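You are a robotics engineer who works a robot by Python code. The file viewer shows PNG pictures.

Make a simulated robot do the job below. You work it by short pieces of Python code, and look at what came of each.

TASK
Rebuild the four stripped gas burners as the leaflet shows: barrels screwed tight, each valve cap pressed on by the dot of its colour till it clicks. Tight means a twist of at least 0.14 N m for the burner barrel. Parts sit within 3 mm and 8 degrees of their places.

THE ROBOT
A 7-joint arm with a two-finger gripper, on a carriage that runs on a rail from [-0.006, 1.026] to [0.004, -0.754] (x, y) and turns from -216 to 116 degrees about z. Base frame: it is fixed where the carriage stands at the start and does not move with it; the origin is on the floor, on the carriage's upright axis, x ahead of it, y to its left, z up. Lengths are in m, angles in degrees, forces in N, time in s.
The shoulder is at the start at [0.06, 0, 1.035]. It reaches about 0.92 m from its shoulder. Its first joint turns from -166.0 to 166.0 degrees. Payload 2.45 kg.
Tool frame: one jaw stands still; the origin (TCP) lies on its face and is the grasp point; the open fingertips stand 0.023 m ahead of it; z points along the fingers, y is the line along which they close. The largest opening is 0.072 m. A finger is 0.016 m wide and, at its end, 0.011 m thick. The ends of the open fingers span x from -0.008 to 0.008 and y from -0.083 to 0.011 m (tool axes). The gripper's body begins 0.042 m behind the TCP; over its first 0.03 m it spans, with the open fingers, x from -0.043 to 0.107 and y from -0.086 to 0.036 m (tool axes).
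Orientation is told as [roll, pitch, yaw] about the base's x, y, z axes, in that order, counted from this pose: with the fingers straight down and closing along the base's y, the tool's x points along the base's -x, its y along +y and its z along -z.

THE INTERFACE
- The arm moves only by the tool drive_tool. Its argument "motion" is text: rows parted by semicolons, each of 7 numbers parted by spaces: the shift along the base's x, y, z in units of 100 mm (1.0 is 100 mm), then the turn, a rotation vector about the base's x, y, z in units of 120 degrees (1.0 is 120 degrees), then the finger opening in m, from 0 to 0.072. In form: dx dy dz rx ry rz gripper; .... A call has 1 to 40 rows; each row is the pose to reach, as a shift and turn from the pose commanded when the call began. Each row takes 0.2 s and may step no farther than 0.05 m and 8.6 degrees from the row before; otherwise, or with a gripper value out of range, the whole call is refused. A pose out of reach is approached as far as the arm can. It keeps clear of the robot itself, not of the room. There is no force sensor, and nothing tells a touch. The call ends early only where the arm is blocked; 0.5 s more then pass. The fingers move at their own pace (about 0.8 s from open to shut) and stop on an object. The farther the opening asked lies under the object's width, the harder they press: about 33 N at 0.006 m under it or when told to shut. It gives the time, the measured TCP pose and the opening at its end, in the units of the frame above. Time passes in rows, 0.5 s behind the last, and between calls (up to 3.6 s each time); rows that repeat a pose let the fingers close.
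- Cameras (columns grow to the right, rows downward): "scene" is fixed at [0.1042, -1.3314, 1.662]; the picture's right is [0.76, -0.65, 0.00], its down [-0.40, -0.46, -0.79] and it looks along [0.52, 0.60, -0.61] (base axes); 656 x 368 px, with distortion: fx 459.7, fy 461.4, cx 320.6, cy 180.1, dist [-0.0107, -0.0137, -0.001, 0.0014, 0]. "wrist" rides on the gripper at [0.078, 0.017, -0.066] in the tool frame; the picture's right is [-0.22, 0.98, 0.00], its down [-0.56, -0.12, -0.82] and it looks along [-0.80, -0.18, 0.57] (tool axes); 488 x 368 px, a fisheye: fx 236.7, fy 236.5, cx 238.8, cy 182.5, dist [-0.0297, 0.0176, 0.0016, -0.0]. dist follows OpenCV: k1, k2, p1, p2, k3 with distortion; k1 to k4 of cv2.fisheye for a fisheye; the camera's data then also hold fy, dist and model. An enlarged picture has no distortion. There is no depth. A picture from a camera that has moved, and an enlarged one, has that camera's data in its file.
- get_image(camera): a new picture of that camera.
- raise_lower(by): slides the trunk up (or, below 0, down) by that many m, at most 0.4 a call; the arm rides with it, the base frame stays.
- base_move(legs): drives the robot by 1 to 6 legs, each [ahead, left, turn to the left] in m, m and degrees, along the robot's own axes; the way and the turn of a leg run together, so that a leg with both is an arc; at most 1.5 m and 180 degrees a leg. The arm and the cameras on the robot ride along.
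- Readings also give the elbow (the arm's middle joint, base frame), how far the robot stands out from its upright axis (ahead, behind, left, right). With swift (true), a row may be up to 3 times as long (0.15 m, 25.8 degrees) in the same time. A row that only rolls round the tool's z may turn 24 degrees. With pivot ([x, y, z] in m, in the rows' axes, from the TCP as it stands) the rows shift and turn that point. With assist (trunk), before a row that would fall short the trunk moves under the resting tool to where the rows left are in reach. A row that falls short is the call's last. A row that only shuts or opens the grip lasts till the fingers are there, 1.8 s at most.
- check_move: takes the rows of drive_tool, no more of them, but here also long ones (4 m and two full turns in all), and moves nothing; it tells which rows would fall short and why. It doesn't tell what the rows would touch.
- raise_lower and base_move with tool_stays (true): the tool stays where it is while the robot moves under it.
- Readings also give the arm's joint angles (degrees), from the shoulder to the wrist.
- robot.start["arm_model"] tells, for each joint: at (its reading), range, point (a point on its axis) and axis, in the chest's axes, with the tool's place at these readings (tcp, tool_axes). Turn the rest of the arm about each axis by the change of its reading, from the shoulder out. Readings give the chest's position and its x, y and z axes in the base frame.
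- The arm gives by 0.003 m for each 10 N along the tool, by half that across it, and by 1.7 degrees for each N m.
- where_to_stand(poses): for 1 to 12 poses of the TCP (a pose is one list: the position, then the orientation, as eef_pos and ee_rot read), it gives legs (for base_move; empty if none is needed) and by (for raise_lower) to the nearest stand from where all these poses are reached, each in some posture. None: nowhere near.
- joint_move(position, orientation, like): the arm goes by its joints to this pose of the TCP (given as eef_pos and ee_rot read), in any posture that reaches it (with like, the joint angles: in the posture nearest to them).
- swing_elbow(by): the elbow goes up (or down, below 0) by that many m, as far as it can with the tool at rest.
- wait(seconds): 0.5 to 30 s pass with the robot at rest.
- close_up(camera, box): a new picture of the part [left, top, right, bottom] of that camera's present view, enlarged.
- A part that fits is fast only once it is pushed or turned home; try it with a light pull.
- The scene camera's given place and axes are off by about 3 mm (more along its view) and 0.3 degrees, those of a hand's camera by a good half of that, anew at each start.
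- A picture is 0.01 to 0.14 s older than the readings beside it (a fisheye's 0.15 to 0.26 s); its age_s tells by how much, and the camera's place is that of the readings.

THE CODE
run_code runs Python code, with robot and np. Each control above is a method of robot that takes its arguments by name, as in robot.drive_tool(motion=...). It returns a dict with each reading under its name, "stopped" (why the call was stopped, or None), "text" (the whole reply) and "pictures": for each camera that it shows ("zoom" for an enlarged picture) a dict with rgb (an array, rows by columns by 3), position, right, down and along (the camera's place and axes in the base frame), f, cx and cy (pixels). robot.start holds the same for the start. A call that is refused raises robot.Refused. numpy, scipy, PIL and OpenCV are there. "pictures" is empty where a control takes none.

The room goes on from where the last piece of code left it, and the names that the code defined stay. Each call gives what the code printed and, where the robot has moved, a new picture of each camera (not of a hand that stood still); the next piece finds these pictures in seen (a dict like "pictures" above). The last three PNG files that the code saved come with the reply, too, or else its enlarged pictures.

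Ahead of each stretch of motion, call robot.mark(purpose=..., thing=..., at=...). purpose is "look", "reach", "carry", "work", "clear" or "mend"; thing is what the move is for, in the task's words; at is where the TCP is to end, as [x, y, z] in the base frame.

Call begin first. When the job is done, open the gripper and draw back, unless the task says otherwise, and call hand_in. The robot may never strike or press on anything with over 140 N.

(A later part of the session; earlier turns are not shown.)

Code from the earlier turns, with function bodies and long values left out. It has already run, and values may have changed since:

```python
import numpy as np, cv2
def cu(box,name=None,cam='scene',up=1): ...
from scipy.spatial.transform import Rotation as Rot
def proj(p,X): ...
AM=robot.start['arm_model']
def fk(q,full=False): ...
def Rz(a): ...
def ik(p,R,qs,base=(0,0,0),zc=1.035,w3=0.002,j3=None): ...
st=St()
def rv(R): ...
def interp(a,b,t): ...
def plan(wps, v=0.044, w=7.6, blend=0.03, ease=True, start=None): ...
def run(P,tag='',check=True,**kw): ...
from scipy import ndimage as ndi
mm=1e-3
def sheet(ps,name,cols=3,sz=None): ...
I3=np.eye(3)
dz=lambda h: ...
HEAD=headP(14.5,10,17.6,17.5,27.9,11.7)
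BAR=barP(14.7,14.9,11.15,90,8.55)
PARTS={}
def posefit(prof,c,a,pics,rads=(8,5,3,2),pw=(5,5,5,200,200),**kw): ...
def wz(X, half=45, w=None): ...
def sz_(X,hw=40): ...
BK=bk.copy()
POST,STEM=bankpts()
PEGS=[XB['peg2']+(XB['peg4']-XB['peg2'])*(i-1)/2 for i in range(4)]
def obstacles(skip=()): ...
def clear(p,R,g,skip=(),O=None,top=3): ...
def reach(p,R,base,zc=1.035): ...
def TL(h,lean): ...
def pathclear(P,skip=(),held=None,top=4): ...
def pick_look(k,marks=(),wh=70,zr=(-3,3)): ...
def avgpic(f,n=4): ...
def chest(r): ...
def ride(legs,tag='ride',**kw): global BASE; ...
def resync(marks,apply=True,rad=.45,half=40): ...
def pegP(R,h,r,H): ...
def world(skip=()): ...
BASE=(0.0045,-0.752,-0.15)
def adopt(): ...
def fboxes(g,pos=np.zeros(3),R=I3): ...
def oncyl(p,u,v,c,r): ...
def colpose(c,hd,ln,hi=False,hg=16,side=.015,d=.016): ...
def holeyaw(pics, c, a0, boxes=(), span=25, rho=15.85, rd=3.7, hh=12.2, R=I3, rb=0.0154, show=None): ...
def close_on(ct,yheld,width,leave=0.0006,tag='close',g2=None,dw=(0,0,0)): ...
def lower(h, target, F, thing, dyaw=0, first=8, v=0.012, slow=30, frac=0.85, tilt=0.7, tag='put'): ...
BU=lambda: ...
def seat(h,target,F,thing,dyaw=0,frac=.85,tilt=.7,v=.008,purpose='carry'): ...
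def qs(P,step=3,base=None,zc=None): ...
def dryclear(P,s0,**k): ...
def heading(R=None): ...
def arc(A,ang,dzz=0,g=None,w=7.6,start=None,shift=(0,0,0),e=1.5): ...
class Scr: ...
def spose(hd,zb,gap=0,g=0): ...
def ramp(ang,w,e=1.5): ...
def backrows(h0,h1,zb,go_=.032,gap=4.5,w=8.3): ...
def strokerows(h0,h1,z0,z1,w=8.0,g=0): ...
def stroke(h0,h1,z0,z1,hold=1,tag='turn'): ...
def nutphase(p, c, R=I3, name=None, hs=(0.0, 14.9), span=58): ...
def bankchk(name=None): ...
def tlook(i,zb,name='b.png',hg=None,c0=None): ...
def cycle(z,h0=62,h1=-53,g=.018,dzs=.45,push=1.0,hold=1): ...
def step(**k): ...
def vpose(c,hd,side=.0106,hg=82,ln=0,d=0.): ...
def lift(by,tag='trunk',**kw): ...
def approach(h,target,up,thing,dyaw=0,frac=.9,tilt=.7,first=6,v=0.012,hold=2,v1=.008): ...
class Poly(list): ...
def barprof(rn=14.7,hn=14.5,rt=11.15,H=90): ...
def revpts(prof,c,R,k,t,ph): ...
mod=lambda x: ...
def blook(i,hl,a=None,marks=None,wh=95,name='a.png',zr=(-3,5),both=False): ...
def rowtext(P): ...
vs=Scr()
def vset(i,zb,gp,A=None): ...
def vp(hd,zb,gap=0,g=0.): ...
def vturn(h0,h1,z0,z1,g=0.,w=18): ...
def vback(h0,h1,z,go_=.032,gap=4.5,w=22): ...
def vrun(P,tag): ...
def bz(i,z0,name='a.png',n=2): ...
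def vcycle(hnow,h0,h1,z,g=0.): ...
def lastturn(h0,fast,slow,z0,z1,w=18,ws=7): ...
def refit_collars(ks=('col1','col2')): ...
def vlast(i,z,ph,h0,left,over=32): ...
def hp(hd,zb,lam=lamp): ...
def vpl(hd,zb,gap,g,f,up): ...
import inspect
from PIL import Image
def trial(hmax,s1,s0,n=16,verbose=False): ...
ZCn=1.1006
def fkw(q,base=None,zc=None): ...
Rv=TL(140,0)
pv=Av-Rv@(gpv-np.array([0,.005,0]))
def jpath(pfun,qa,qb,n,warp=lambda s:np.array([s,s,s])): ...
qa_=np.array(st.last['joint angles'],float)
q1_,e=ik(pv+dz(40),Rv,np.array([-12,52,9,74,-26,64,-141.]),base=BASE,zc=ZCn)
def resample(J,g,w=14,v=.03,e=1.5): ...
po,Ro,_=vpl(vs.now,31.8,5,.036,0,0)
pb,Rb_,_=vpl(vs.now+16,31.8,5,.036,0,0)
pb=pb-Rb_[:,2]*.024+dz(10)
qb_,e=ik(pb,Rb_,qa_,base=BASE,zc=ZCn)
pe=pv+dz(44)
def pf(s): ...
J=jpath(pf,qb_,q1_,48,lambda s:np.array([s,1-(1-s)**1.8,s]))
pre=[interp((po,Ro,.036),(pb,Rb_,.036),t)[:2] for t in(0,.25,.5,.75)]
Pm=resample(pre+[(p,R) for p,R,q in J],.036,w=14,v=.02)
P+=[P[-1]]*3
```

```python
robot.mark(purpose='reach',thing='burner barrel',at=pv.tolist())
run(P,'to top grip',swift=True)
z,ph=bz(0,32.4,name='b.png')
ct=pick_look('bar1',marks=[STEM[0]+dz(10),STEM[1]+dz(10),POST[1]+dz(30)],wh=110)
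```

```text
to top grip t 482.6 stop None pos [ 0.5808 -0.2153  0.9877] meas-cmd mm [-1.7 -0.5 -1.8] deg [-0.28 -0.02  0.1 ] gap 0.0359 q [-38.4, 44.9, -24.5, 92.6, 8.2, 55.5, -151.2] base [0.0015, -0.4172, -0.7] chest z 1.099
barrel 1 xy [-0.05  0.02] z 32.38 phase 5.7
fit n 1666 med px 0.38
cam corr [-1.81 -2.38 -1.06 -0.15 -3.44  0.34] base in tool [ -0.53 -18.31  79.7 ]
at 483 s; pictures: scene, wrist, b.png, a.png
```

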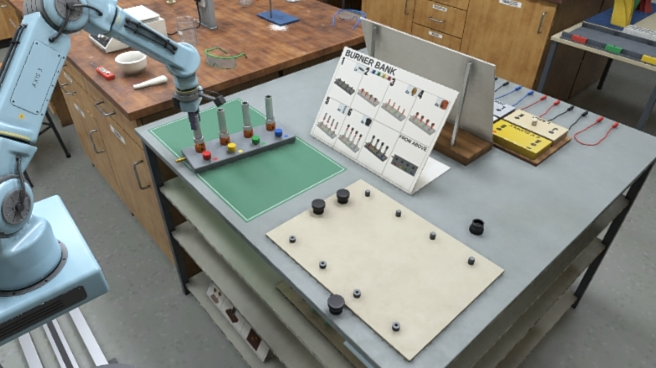

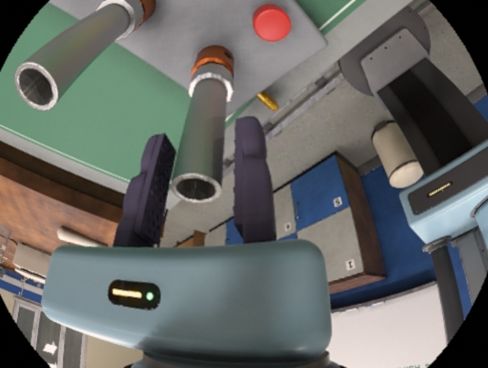

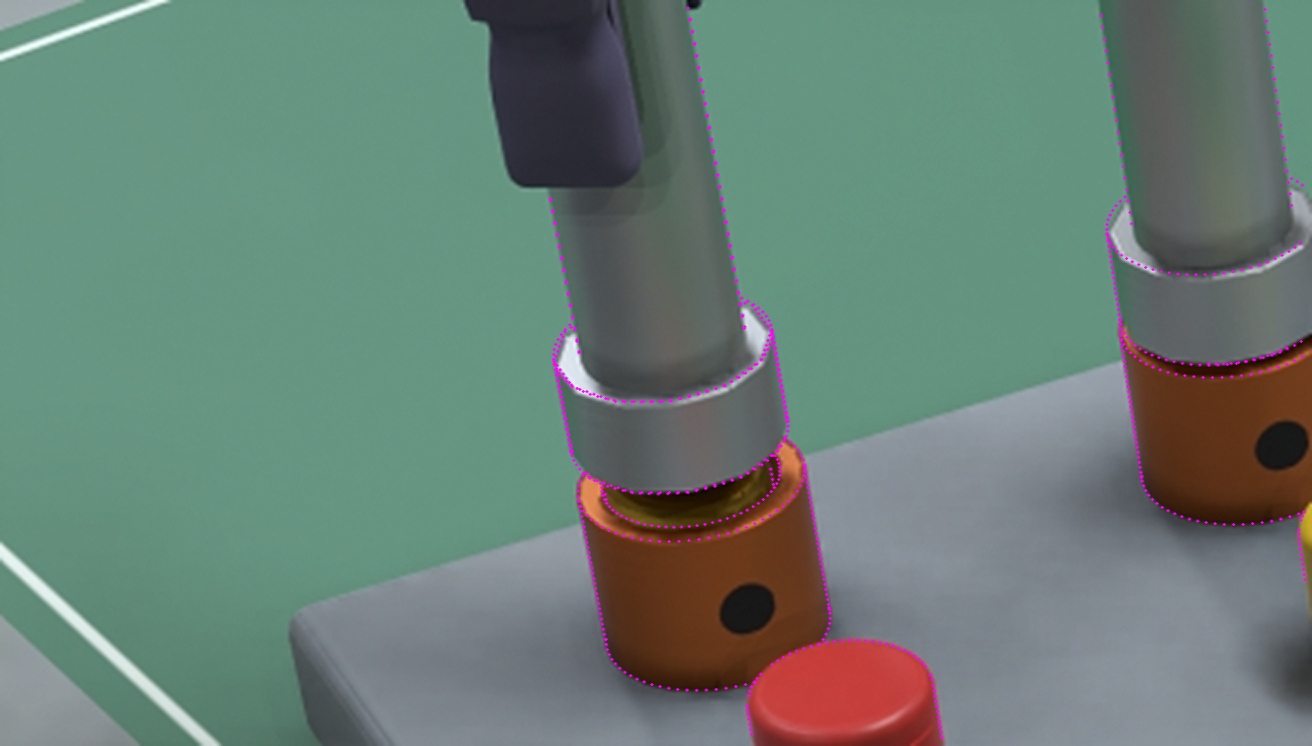

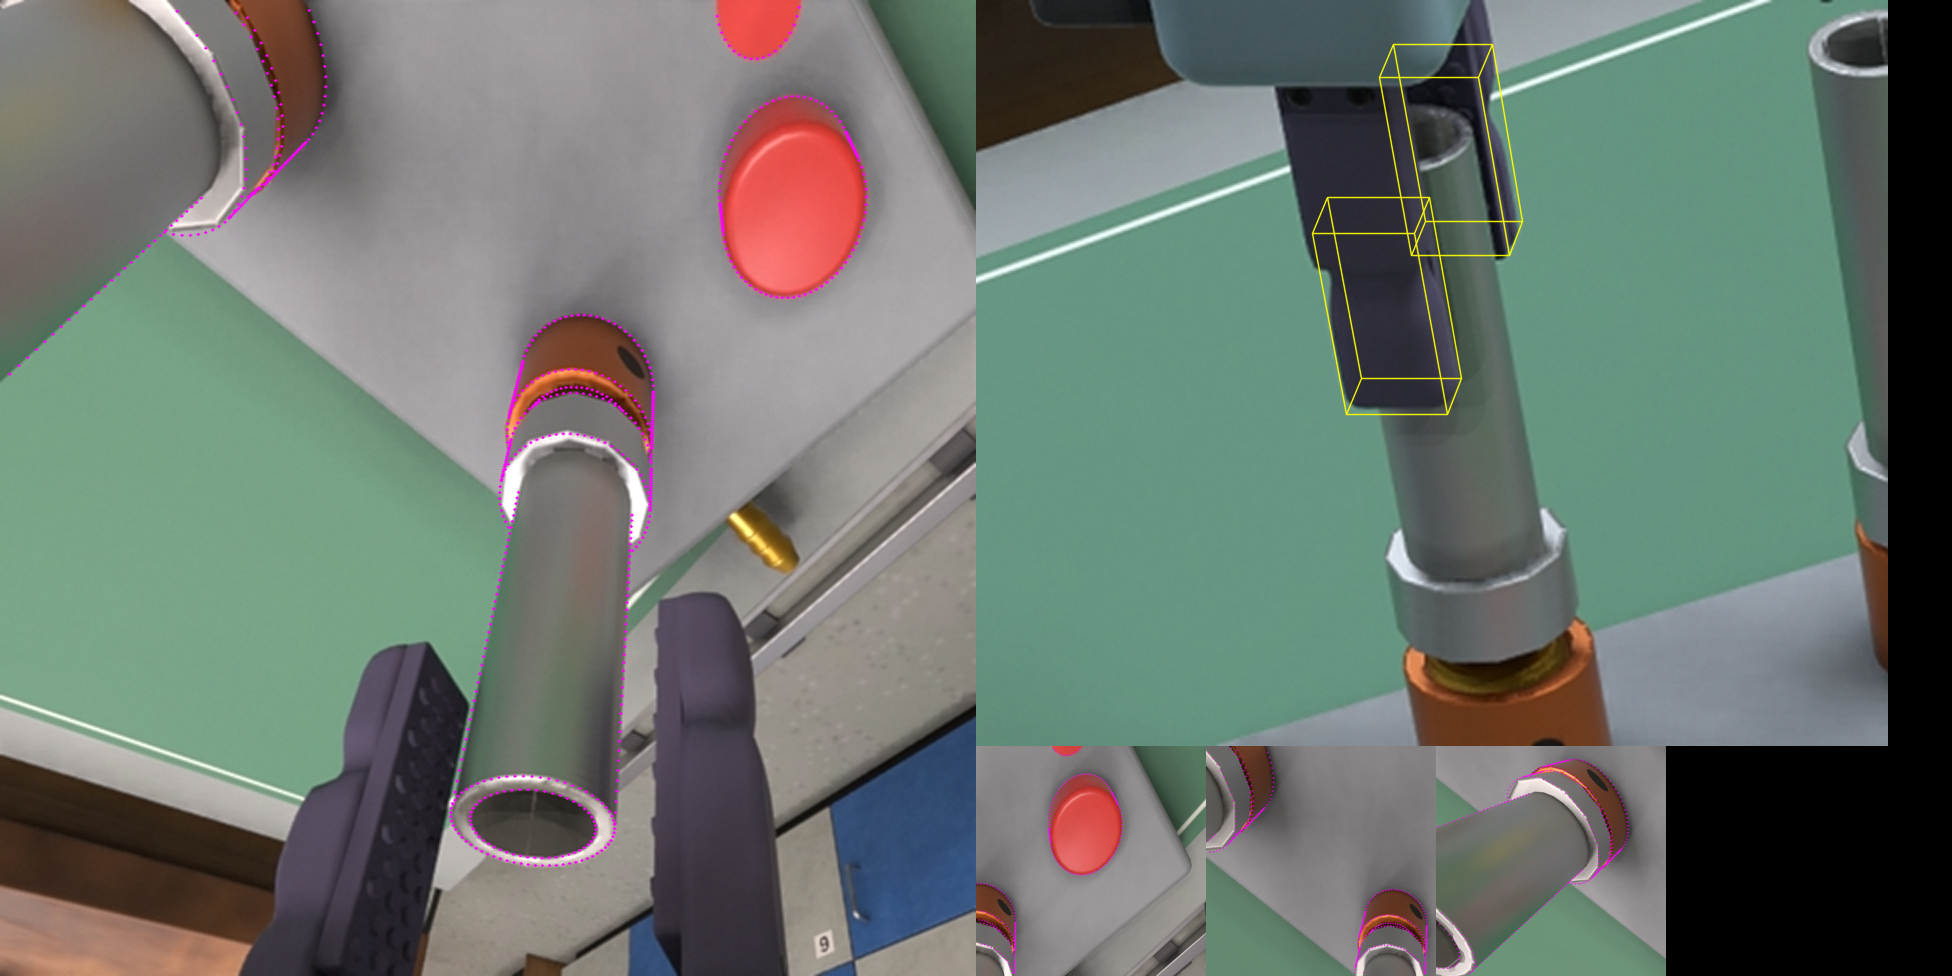

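```python
Rc=Rot.from_rotvec(st.d[3:]*mm).as_matrix()@st.R;at_=Rc.T@np.array([0,0,1.]);cg=ct+at_*(ct[2]-.008)/-at_[2];print(cg*1000)
vset(0,32.4,(0,-.0106,.008),A=st.p+st.R@cg);print(vs.A-POST[0],vs.h)
p=vp(140,32.4,.3,.030);p2=vp(140,32.4,0,0.)
P=[p,vp(140,32.4,0,.027),p2]+vturn(140,-146,32.4,32.4-.3-286/240)
robot.mark(purpose='work',thing='burner barrel',at=P[-1][0].tolist())
run(P+[P[-1]],'turn',swift=True);vs.now=-146
z,ph=bz(0,31.2)
```

```text
[ -0.33487325 -18.45801403   8.        ]
[0.00158057 0.00240462 0.1054    ] 139.99999999999997
turn t 487.6 stop None pos [ 0.5986 -0.2097  0.9866] meas-cmd mm [-1.4 -0.5 -1.4] deg [ 0.33 -0.14  0.1 ] gap 0.0208 q [-61.2, 84.1, -93.4, 88.3, 46.6, 114.6, 79.6] base [0.0015, -0.4172, -0.7] chest z 1.0982
barrel 1 xy [-0.04  0.02] z 31.18 phase 19.9
at 488 s; pictures: scene, wrist, a.png
```

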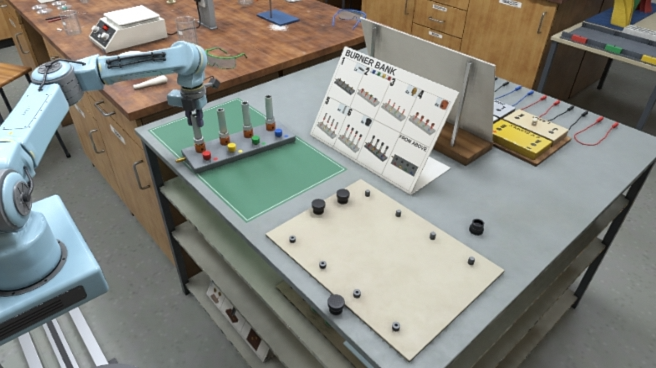

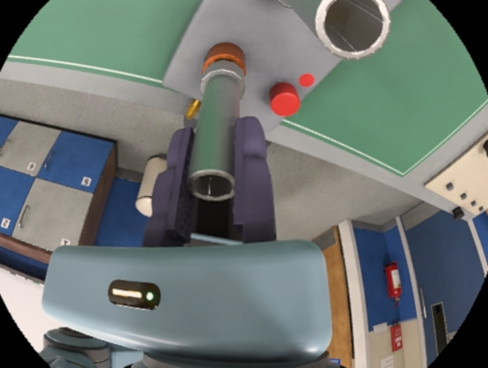

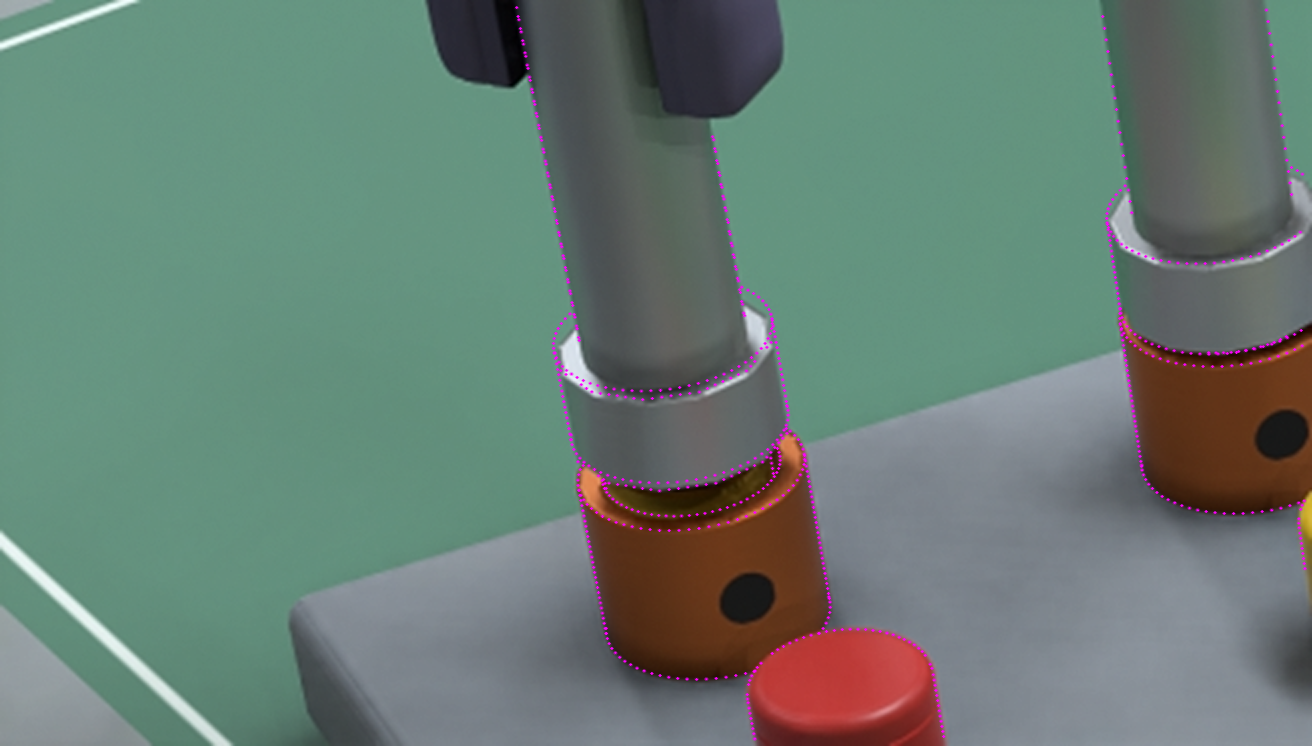

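```python
for k_ in range(3):
    z0_,ph0_=z,ph
    vcycle(vs.now,140,-146,z);z,ph=bz(0,z-1.2)
    lost=(ph-ph0_+286+15)%30-15;print('dz',round(z-z0_,2),'lost',round(lost,1))
    if abs(z-z0_+1.19)>.25 or abs(lost)>6: break
```

```text
turn t 495.8 stop None pos [ 0.598  -0.2093  0.9858] meas-cmd mm [-2.  -0.1 -0.3] deg [ 0.14 -0.03  0.7 ] gap 0.0202 q [-61.1, 83.9, -93.1, 88.2, 46.4, 114.3, 79.2] base [0.0015, -0.4172, -0.7] chest z 1.0983
barrel 1 xy [-0.03  0.01] z 30.01 phase 11.2
dz -1.16 lost 7.2
at 496 s; pictures: scene, wrist, a.png
```

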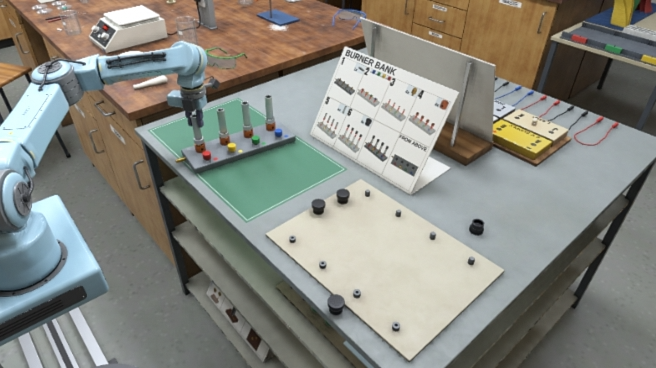

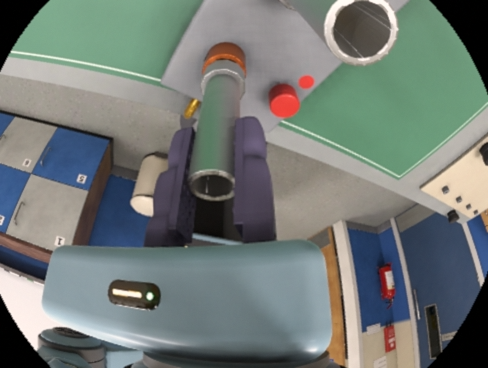

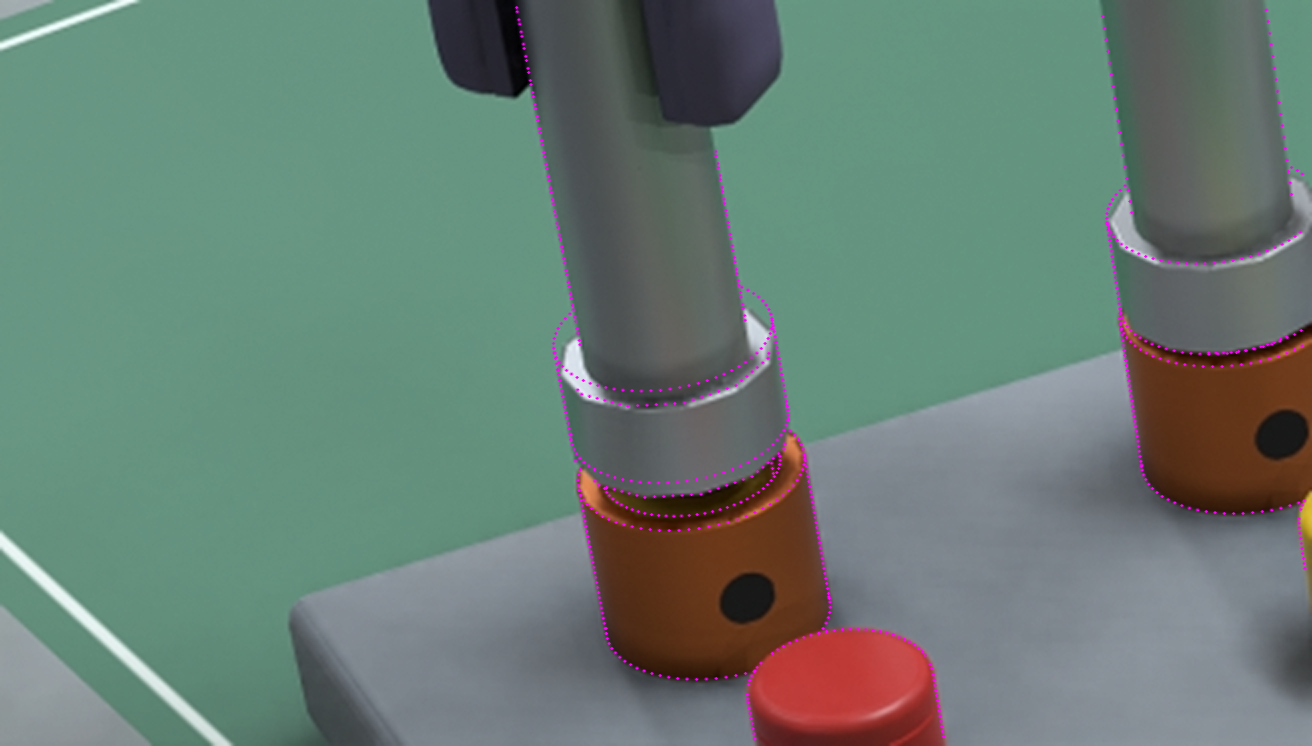

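```python
left=1440-45-286-279
for k_ in range(2):
    z0_,ph0_=z,ph
    vcycle(vs.now,140,-152,z);z,ph=bz(0,z-1.2)
    lost=(ph-ph0_+292+12)%30-12;left-=292-lost;print('dz',round(z-z0_,2),'lost',round(lost,1),'left',round(left))
    if abs(z-z0_+1.19)>.25 or abs(lost)>12: break
```

```text
turn t 504.2 stop None pos [ 0.598  -0.2102  0.9852] meas-cmd mm [-1.1 -0.4  0.3] deg [ 0.18 -0.13  0.4 ] gap 0.0212 q [-61.1, 85.2, -94.6, 88.6, 46.8, 116.3, 84.0] base [0.0015, -0.4172, -0.7] chest z 1.0988
barrel 1 xy [-0.03  0.01] z 28.81 phase 18.5
dz -1.2 lost -0.7 left 537
turn t 512.8 stop None pos [ 0.5972 -0.2107  0.9815] meas-cmd mm [-1.9 -0.9 -2.2] deg [-0.05  0.09  0.5 ] gap 0.0202 q [-61.0, 85.8, -94.6, 88.4, 47.0, 116.6, 83.8] base [0.0015, -0.4172, -0.7] chest z 1.1022
barrel 1 xy [-0.03  0.01] z 27.57 phase 22.6
dz -1.24 lost -4.0 left 241
at 513 s; pictures: scene, wrist, a.png
```

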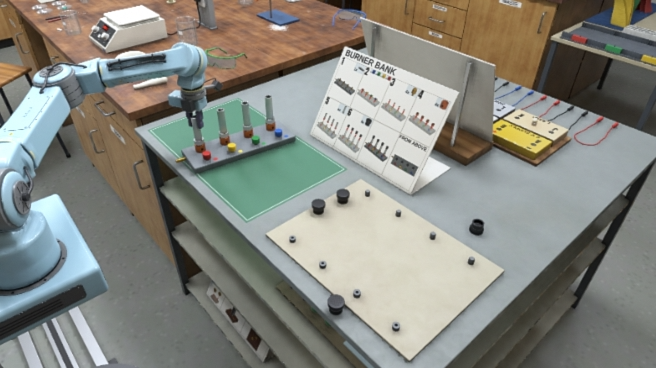

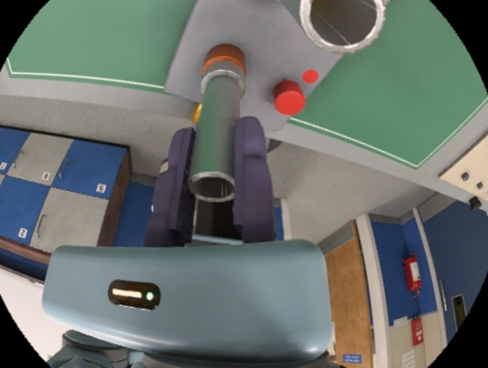

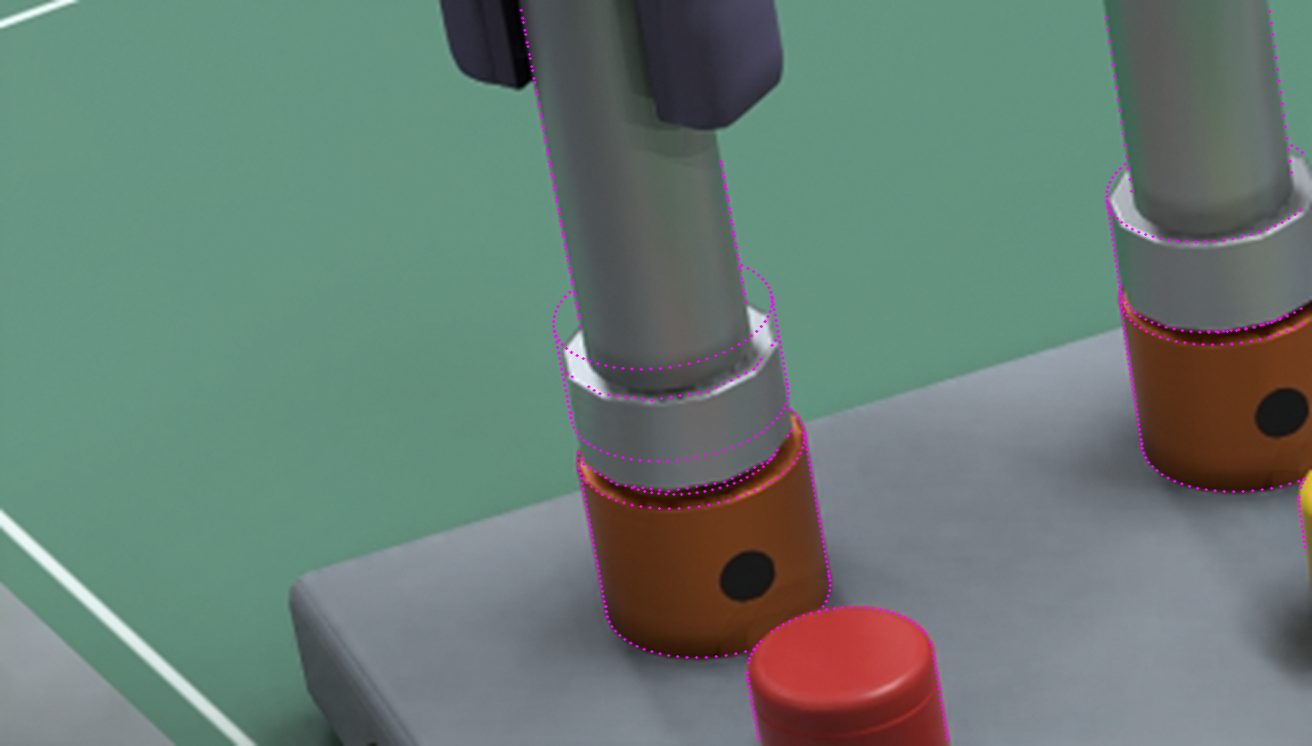

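```python
PARTS['bar1']=(BAR,POST[0]+dz(26.6),I3)
z,ph=vlast(0,z,ph,140,241)
```

```text
tighten t 521.8 stop None pos [ 0.6017 -0.2078  0.9824] meas-cmd mm [-0.1 -0.1 -0.9] deg [ 0.22 -0.06  1.  ] gap 0.0214 q [-61.0, 83.0, -91.0, 87.5, 47.1, 111.3, 68.2] base [0.0016, -0.4172, -0.8] chest z 1.1009
barrel 1 xy [-0.03  0.01] z 26.55 phase 20.2
bank shift mm / turn deg [ 0.03  0.02 -0.02]
== dz -1.02 -> turned about 245 of 273 ; lost mod 30: 0.6
at 522 s; pictures: scene, wrist, a.png
```

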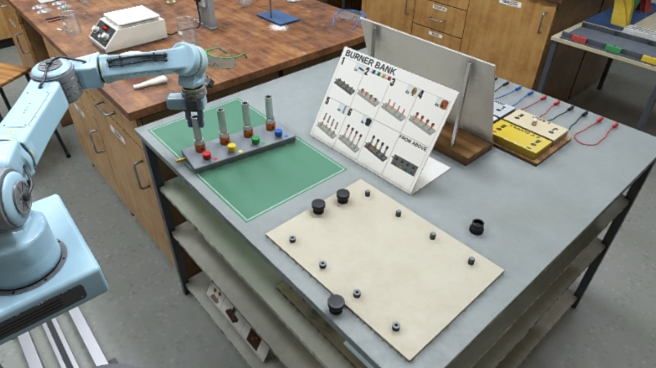

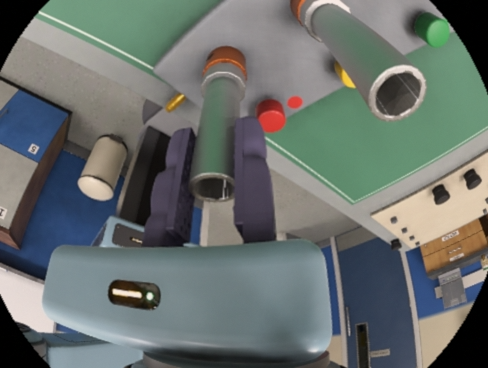

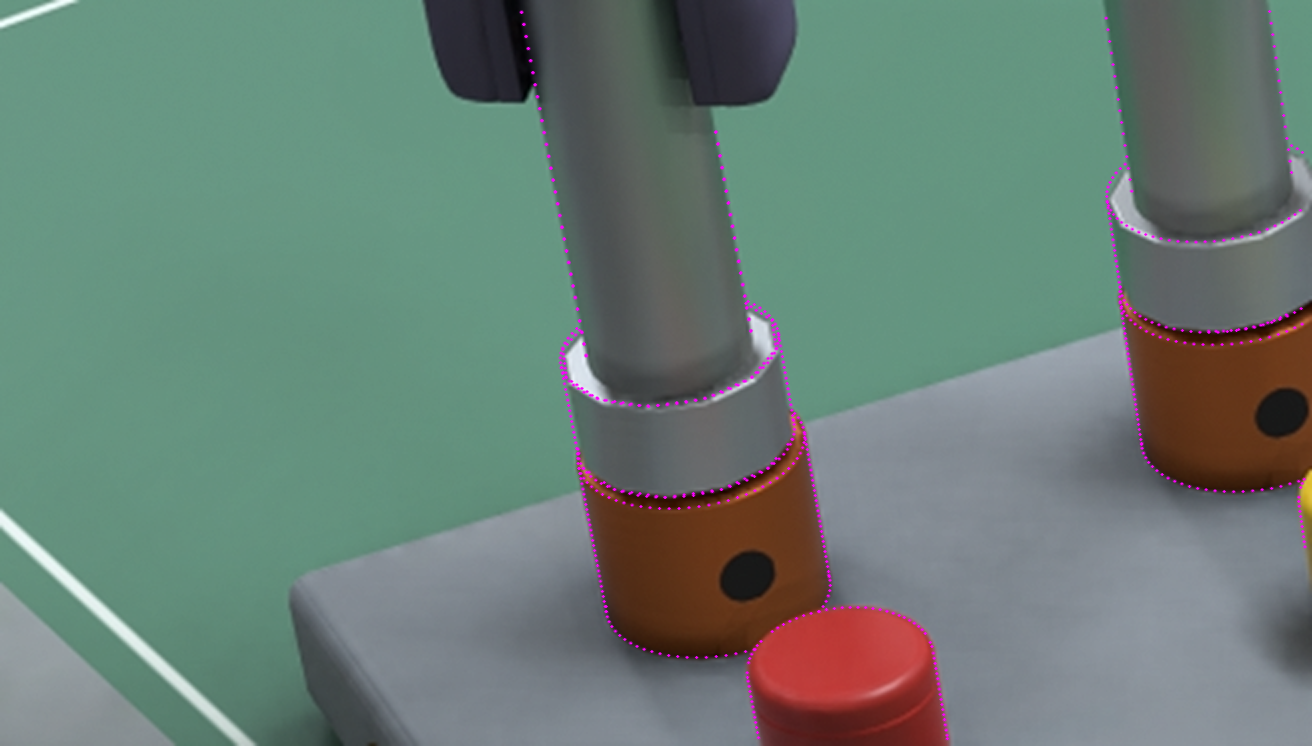

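```python
print([np.round(bz(i,26.6,name=None,n=3),2) for i in range(4)])
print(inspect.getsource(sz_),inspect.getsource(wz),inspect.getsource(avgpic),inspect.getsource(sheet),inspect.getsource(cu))
for k,v in PARTS.items(): print(k,v[1].round(4),v[2][:,2].round(2))
ims=[]
for k in 'ABCD':
    pr_,c_,R_=PARTS['head'+k];S_=avgpic(lambda:sz_(c_+R_[:,2]*.016,24),6);im=S_['rgb'].astype(float)
    im=np.clip((im/130)**.8*255,0,255).astype('uint8');H_,W_=im.shape[:2];ims.append(cv2.resize(im[:,W_//2-H_//2:W_//2+H_//2],(640,640),interpolation=cv2.INTER_CUBIC))
sheet(ims,'a.png',2)
S_=avgpic(lambda:robot.close_up(camera='scene',box=[335,125,445,187])['pictures']['zoom'],6);Image.fromarray(S_['rgb'].astype('uint8')).resize((1640,920),Image.LANCZOS).save('b.png')
```

```text
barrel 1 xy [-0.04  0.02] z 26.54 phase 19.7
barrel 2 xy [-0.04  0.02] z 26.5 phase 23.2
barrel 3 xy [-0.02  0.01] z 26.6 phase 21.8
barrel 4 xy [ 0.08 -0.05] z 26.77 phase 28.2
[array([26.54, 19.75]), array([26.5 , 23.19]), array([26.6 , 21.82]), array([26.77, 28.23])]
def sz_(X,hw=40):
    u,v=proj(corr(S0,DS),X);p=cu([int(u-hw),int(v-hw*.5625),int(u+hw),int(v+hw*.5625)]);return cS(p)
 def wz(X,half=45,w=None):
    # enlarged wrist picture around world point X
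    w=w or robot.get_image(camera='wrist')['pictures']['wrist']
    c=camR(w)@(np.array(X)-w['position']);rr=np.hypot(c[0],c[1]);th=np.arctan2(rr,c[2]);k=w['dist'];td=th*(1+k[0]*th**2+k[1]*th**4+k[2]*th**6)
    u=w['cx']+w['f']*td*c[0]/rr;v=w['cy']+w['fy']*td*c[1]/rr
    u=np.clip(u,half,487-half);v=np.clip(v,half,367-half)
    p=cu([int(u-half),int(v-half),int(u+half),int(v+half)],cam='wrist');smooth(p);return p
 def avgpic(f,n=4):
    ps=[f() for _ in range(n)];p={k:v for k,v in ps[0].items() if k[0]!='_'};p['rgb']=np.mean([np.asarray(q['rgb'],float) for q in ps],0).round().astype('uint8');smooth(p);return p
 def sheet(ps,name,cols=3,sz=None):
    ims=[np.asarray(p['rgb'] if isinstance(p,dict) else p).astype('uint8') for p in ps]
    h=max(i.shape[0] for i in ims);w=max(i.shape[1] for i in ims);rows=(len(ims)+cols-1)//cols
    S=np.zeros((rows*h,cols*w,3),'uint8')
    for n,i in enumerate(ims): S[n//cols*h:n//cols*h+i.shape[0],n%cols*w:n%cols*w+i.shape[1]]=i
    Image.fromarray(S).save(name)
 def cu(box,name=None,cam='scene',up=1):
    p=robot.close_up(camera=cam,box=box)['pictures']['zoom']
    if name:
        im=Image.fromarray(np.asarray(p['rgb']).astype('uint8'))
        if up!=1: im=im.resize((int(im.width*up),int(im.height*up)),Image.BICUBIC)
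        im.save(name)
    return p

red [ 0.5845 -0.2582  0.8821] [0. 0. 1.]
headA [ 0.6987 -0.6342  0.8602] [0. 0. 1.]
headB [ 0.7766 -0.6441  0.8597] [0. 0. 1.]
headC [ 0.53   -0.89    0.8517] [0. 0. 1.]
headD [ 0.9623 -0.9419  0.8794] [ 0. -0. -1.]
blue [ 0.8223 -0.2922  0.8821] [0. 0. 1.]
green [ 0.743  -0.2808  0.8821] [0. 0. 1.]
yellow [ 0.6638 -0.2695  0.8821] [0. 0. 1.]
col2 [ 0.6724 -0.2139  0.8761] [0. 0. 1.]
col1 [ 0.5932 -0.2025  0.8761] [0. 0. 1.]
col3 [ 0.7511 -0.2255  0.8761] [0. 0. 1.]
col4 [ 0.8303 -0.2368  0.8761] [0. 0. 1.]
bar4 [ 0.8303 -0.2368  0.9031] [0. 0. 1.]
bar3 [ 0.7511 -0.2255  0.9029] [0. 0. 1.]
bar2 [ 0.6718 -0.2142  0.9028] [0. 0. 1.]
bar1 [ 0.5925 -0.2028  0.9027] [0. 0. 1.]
at 522 s; pictures: a.png, b.png
```

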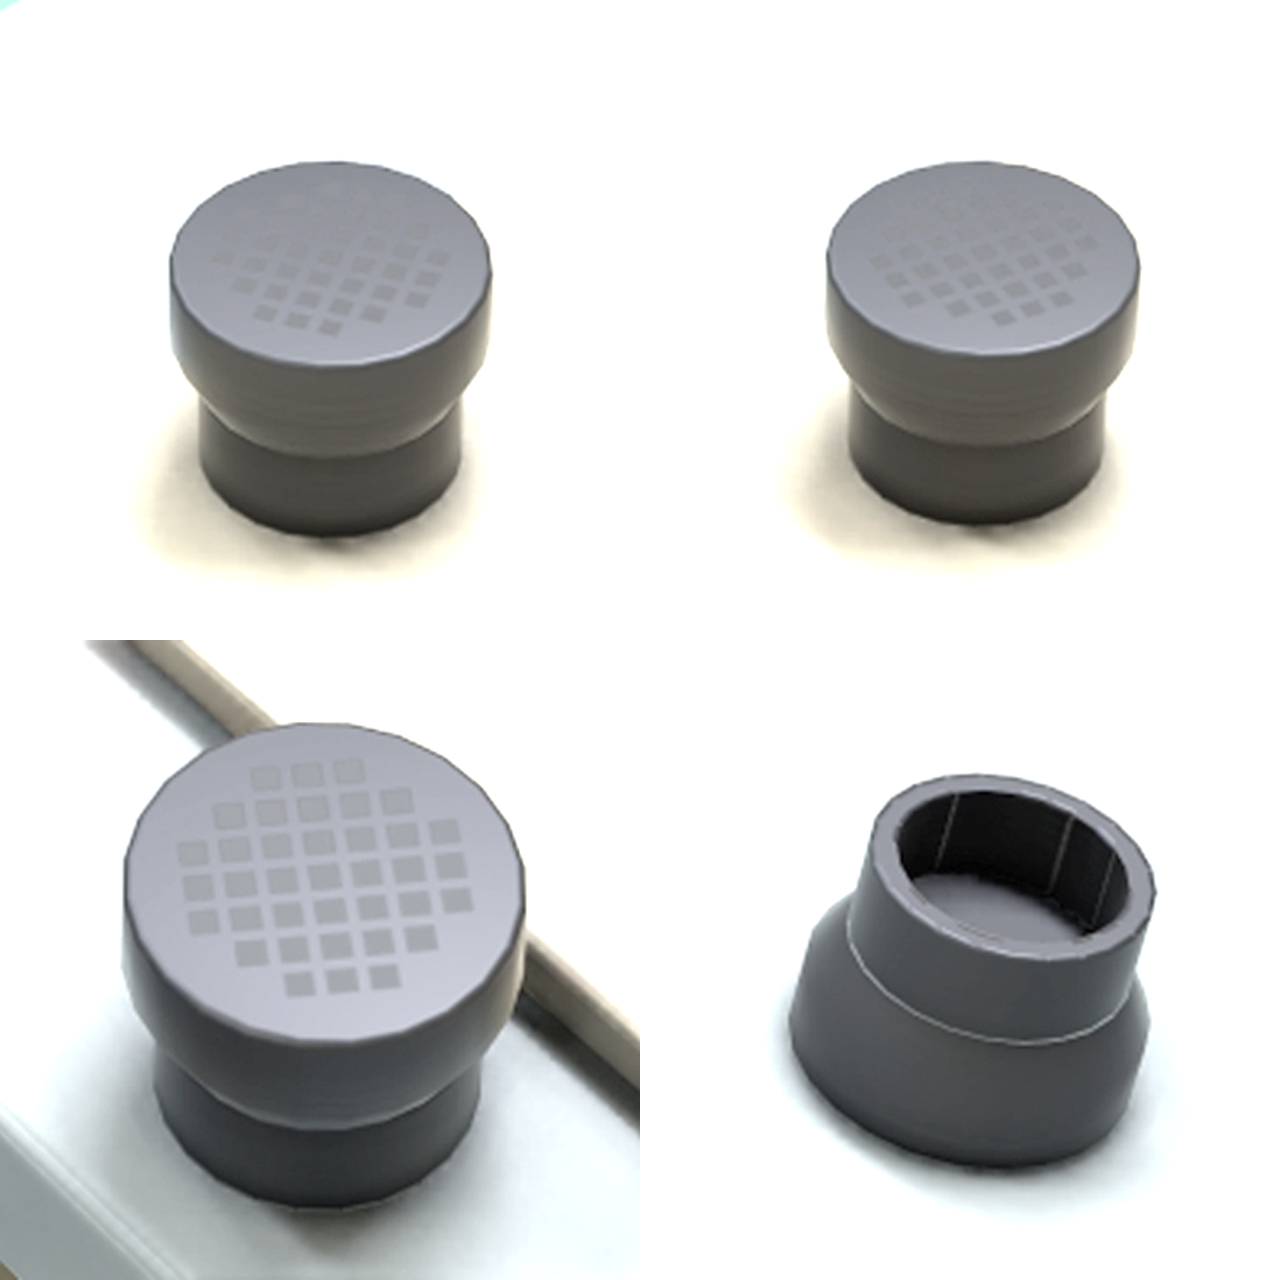

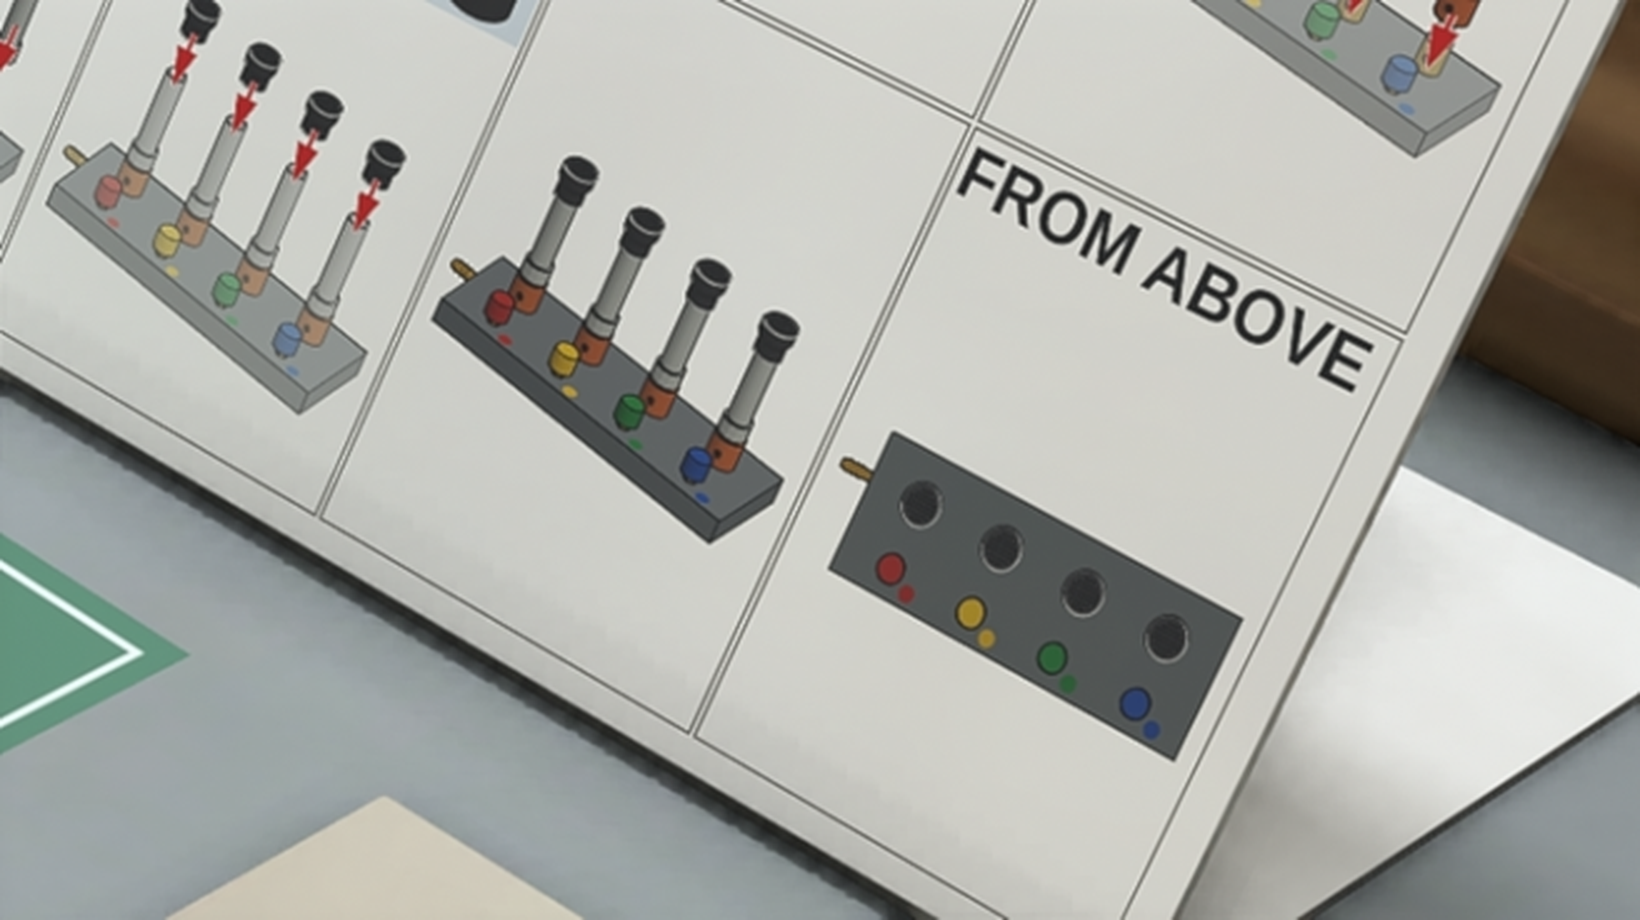

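```python
def rectify(p,c,R=I3,half=.019,n=380):
    u=np.linspace(-half,half,n);X_=c+np.stack(np.meshgrid(u,-u),-1).reshape(-1,2)@R[:,:2].T
    uv=proj(p,X_);uv=np.array(uv);uv=uv if uv.shape[0]!=2 else uv.T
    return cv2.remap(np.asarray(p['rgb']).astype('float32'),uv[:,0].reshape(n,n).astype('float32'),uv[:,1].reshape(n,n).astype('float32'),cv2.INTER_CUBIC)
def gridang(p,c,R=I3,ret=False):
    im=rectify(p,c,R).mean(2);n=im.shape[0];u=np.linspace(-.019,.019,n);xx,yy=np.meshgrid(u,-u);rr=np.hypot(xx,yy);m=(rr<.0165).astype(float)
    hp_=(ndi.gaussian_filter(im*m,1.5)/np.maximum(ndi.gaussian_filter(m,1.5),1e-3)-ndi.gaussian_filter(im*m,14)/np.maximum(ndi.gaussian_filter(m,14),1e-3))*np.clip((.0145-rr)/.003,0,1)
    best=[];h2_=hp_[::3,::3].ravel();x2_=xx[::3,::3].ravel();y2_=yy[::3,::3].ravel()
    for per in np.arange(.0035,.0042,.0001):
        for a_ in np.arange(0,90,.5):
            t=np.radians(a_);s_=sum(abs((h2_*np.exp(2j*np.pi/per*(x2_*np.cos(t+o_)+y2_*np.sin(t+o_)))).sum())**2 for o_ in(0,np.pi/2));best.append((s_,a_,per))
    b_=max(best);vis=np.clip(128+hp_*(90/np.abs(hp_).max()),0,255).astype('uint8')
    print('grid',b_[1],'period',round(b_[2]*1000,1),'peak/median',round(b_[0]/np.median([x[0] for x in best])),'off bank',round((b_[1]-BK[3]+45)%90-45,1))
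    return (b_[1],np.repeat(vis[...,None],3,2)) if ret else b_[1]
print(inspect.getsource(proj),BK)
ims=[];GRID={}
for k in 'ABC':
    pr_,c_,R_=PARTS['head'+k];S_=avgpic(lambda:sz_(c_+R_[:,2]*.016,24),6)
    h_=posefit(HEAD,c_,[0,0,1.],[S_],rads=(6,4,3,2),pw=(3,3,.05,1,1));print(k,((h_[1]-c_)*1000).round(2))
    GRID[k],v_=gridang(S_,h_[1]+dz(27.9),ret=True);ims.append(v_)
sheet(ims,'a.png',3)
```

```text
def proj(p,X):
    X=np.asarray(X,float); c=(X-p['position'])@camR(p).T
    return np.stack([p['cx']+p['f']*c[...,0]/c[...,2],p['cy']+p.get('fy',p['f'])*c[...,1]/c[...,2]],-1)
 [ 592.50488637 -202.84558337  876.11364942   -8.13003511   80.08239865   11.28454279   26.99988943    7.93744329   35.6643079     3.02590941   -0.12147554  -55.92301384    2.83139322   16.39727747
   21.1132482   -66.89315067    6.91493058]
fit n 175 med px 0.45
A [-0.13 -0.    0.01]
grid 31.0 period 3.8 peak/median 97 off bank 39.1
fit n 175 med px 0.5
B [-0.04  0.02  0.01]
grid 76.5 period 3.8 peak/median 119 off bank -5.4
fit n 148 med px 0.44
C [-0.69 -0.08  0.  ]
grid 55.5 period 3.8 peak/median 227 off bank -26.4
at 522 s; pictures: a.png
```

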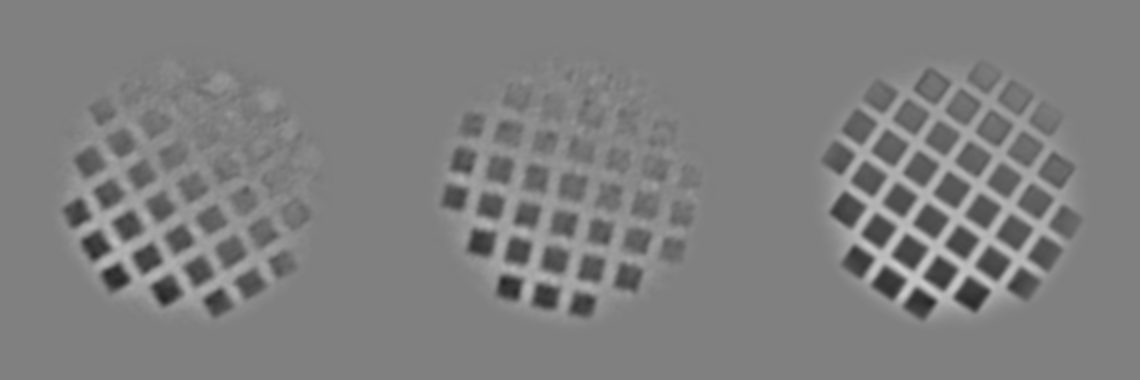

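```python
def hpose(c,hd,ln,side=.0171,hg=22,d=.013): return colpose(np.array(c),hd,ln,hg=hg,side=side,d=d)
TOP=[POST[i]+dz(26.6+90) for i in range(4)];HS=[t-dz(10) for t in TOP]
for ln in(22,25,28): p_,R_=hpose(HS[3],12.9,ln);print(ln,reach(p_,R_,BASE,1.1),reach(p_+dz(25),R_,BASE,1.1),clear(p_,R_,.048,skip=('bar4',)))
cA=PARTS['headA'][1];pA,RA=hpose(cA,-38,25,side=.0226);print(pA,clear(pA,RA,.048,top=5))
r1=vp(vs.now,26.4,0,.033);r2=vp(vs.now,27.5,4,.033)
W=[(r2[0]+dz(52),r2[1],.036,.025),(np.array([.625,-.36,1.03]),TL(-100,8),.048),(pA-RA[:,2]*.06,RA,.048),(pA,RA,.048,.02)]
P=[r1,r2]+plan(W,start=r2,blend=.04);P+=[P[-1]]*3
print(len(P),pathclear(P,top=6));qs(P,3);print(robot.check_move(motion=rowtext(P))['text'])
```

```text
22 0.7219 0.7252 [(39.9, 'B:bar2'), (49.8, 'B:bar3'), (54.4, 'F:bar3')]
25 0.7121 0.7154 [(33.2, 'B:bar2'), (45.4, 'B:bar3'), (53.6, 'F:bar3')]
28 0.7026 0.7057 [(26.8, 'B:bar2'), (41.1, 'B:bar3'), (52.7, 'F:bar3')]
[ 0.70826785 -0.61305225  0.89400838] [(4.9, 'F:headA'), (10.3, 'F:board'), (18.3, 'F:table'), (38.5, 'F:headB'), (42.2, 'B:headA')]
24 [(-1.8, 'F:bar1', 0), (4.9, 'F:headA', 19), (10.3, 'F:board', 20), (18.3, 'F:table', 20), (32.7, 'B:bar1', 0), (38.0, 'B:bar2', 1)]
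0 [ 0.602 -0.208  0.984] [-61.  83. -91.  87.  47. 111.  69.] 0.0 0.5833 0.033
3 [ 0.605 -0.21   1.015] [-60.  79. -91.  86.  43. 112.  70.] 0.0 0.5892 0.0347
6 [ 0.616 -0.293  1.033] [-54.  77. -91.  87.  37. 110.  45.] 0.0 0.586 0.0426
9 [ 0.632 -0.386  1.021] [-47.  78. -91.  88.  40. 102.  19.] 0.0 0.5803 0.0479
12 [ 0.654 -0.469  0.993] [-40.  82. -91.  90.  52.  90.  -5.] 0.0 0.5727 0.048
15 [ 0.676 -0.551  0.964] [-32.  87. -91.  90.  68.  83. -33.] 0.0 0.5731 0.048
18 [ 0.7   -0.607  0.916] [-24.  93. -91.  85.  81.  80. -48.] 0.0 0.5938 0.048
21 [ 0.708 -0.613  0.894] [-23.  96. -91.  82.  83.  79. -46.] 0.0 0.6041 0.048
23 [ 0.708 -0.613  0.894] [-23.  96. -91.  82.  83.  79. -46.] 0.0 0.6041 0.048
every row is in reach
at 522 s; pictures: scene, wrist
```

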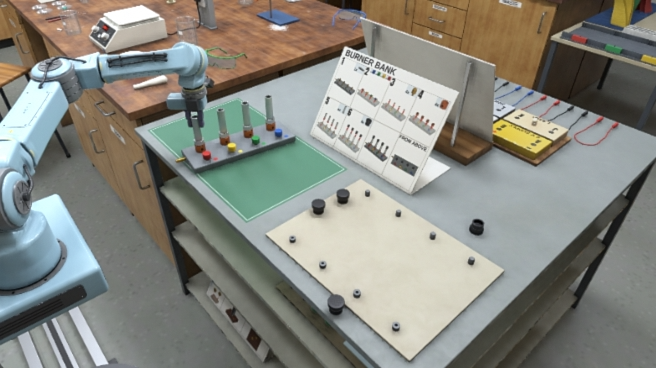

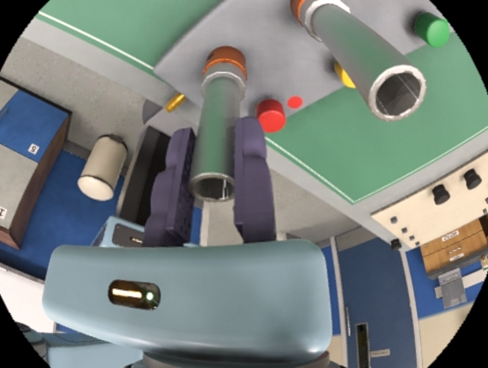

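```python
def armclear(P,j3s=(None,),base=None,zc=None,verbose=True):
    base=base or BASE;zc=zc or st.last['chest position'][2];O=obstacles();Rb=Rz(base[2]);res=[]
    for j3_ in j3s:
        q=np.array(st.last['joint angles'],float);best=(9,);qm=[]
        if j3_ is not None: q[2]=j3_
        for n,(p,R,g) in enumerate(P):
            q,e=ik(p,R,q,base=base,zc=zc,j3=j3_);pts=np.array(fk(q,True)[2])@Rb.T+[base[0],base[1],zc];qm.append(e)
            ch=[pts[1],pts[3],pts[4],pts[5],pts[6]];X_=np.concatenate([np.linspace(a,b,12) for a,b in zip(ch,ch[1:])])
            for k,f in O.items():
                d=f(X_).min()
                if d<best[0]: best=(d,k,n,pts[3].round(3))
        if verbose: print('j3',j3_,'axis-to-thing',round(best[0]*1000),best[1:],'ikerr',round(max(qm),1))
        res.append(best[0])
    return res
armclear(P,(None,-70,-45,-100));print(st.last['elbow'])
print([clear(*x,top=1)[0] for x in P[:8]])
```

```text
j3 None axis-to-thing 102 ('bar1', 0, array([ 0.297, -0.091,  1.153])) ikerr 0.0
j3 -70 axis-to-thing 102 ('bar1', 0, array([ 0.298, -0.121,  1.246])) ikerr 0.0
j3 -45 axis-to-thing 102 ('bar1', 0, array([ 0.314, -0.185,  1.318])) ikerr 0.0
j3 -100 axis-to-thing 102 ('bar1', 0, array([ 0.302, -0.091,  1.109])) ikerr 0.0
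[0.2961, -0.0899, 1.1485]
[(-1.1, 'F:bar1'), (2.9, 'F:bar1'), (2.9, 'F:bar1'), (2.9, 'F:bar1'), (19.5, 'F:bar1'), (27.5, 'F:bar1'), (57.2, 'F:bar1'), (84.8, 'B:bar2')]
at 522 s; pictures: none, as the robot has not moved
```

```python
robot.mark(purpose='clear',thing='burner barrel',at=W[0][0].tolist())
k_=2
run(P[:k_],'let go')
robot.mark(purpose='reach',thing='burner head',at=pA.tolist())
run(P[k_:],'to headA')
ct=pick_look('headA',marks=[PARTS['headB'][1]+dz(14),PEGS[0]+dz(5)],wh=80)
```

```text
let go t 522.8 stop None pos [ 0.6048 -0.2101  0.9829] meas-cmd mm [ 0.   0.3 -1.7] deg [ 0.21 -0.06 -0.1 ] gap 0.0333 q [-60.5, 83.0, -91.2, 87.0, 46.9, 111.6, 69.0] base [0.0015, -0.4172, -0.7] chest z 1.1009
to headA t 527.2 stop None pos [ 0.7071 -0.6134  0.8917] meas-cmd mm [-1.2 -0.3 -2.3] deg [-0.14  0.11 -0.18] gap 0.0474 q [-19.1, 77.3, -64.4, 82.0, 70.3, 51.3, -39.3] base [0.0016, -0.4172, -0.7] chest z 1.097
fit n 394 med px 0.4
cam corr [-1.42 -2.4  -0.75 -1.36  7.66  6.02] base in tool [  9.1  -20.12  31.85]
at 527 s; pictures: scene, wrist, a.png
```

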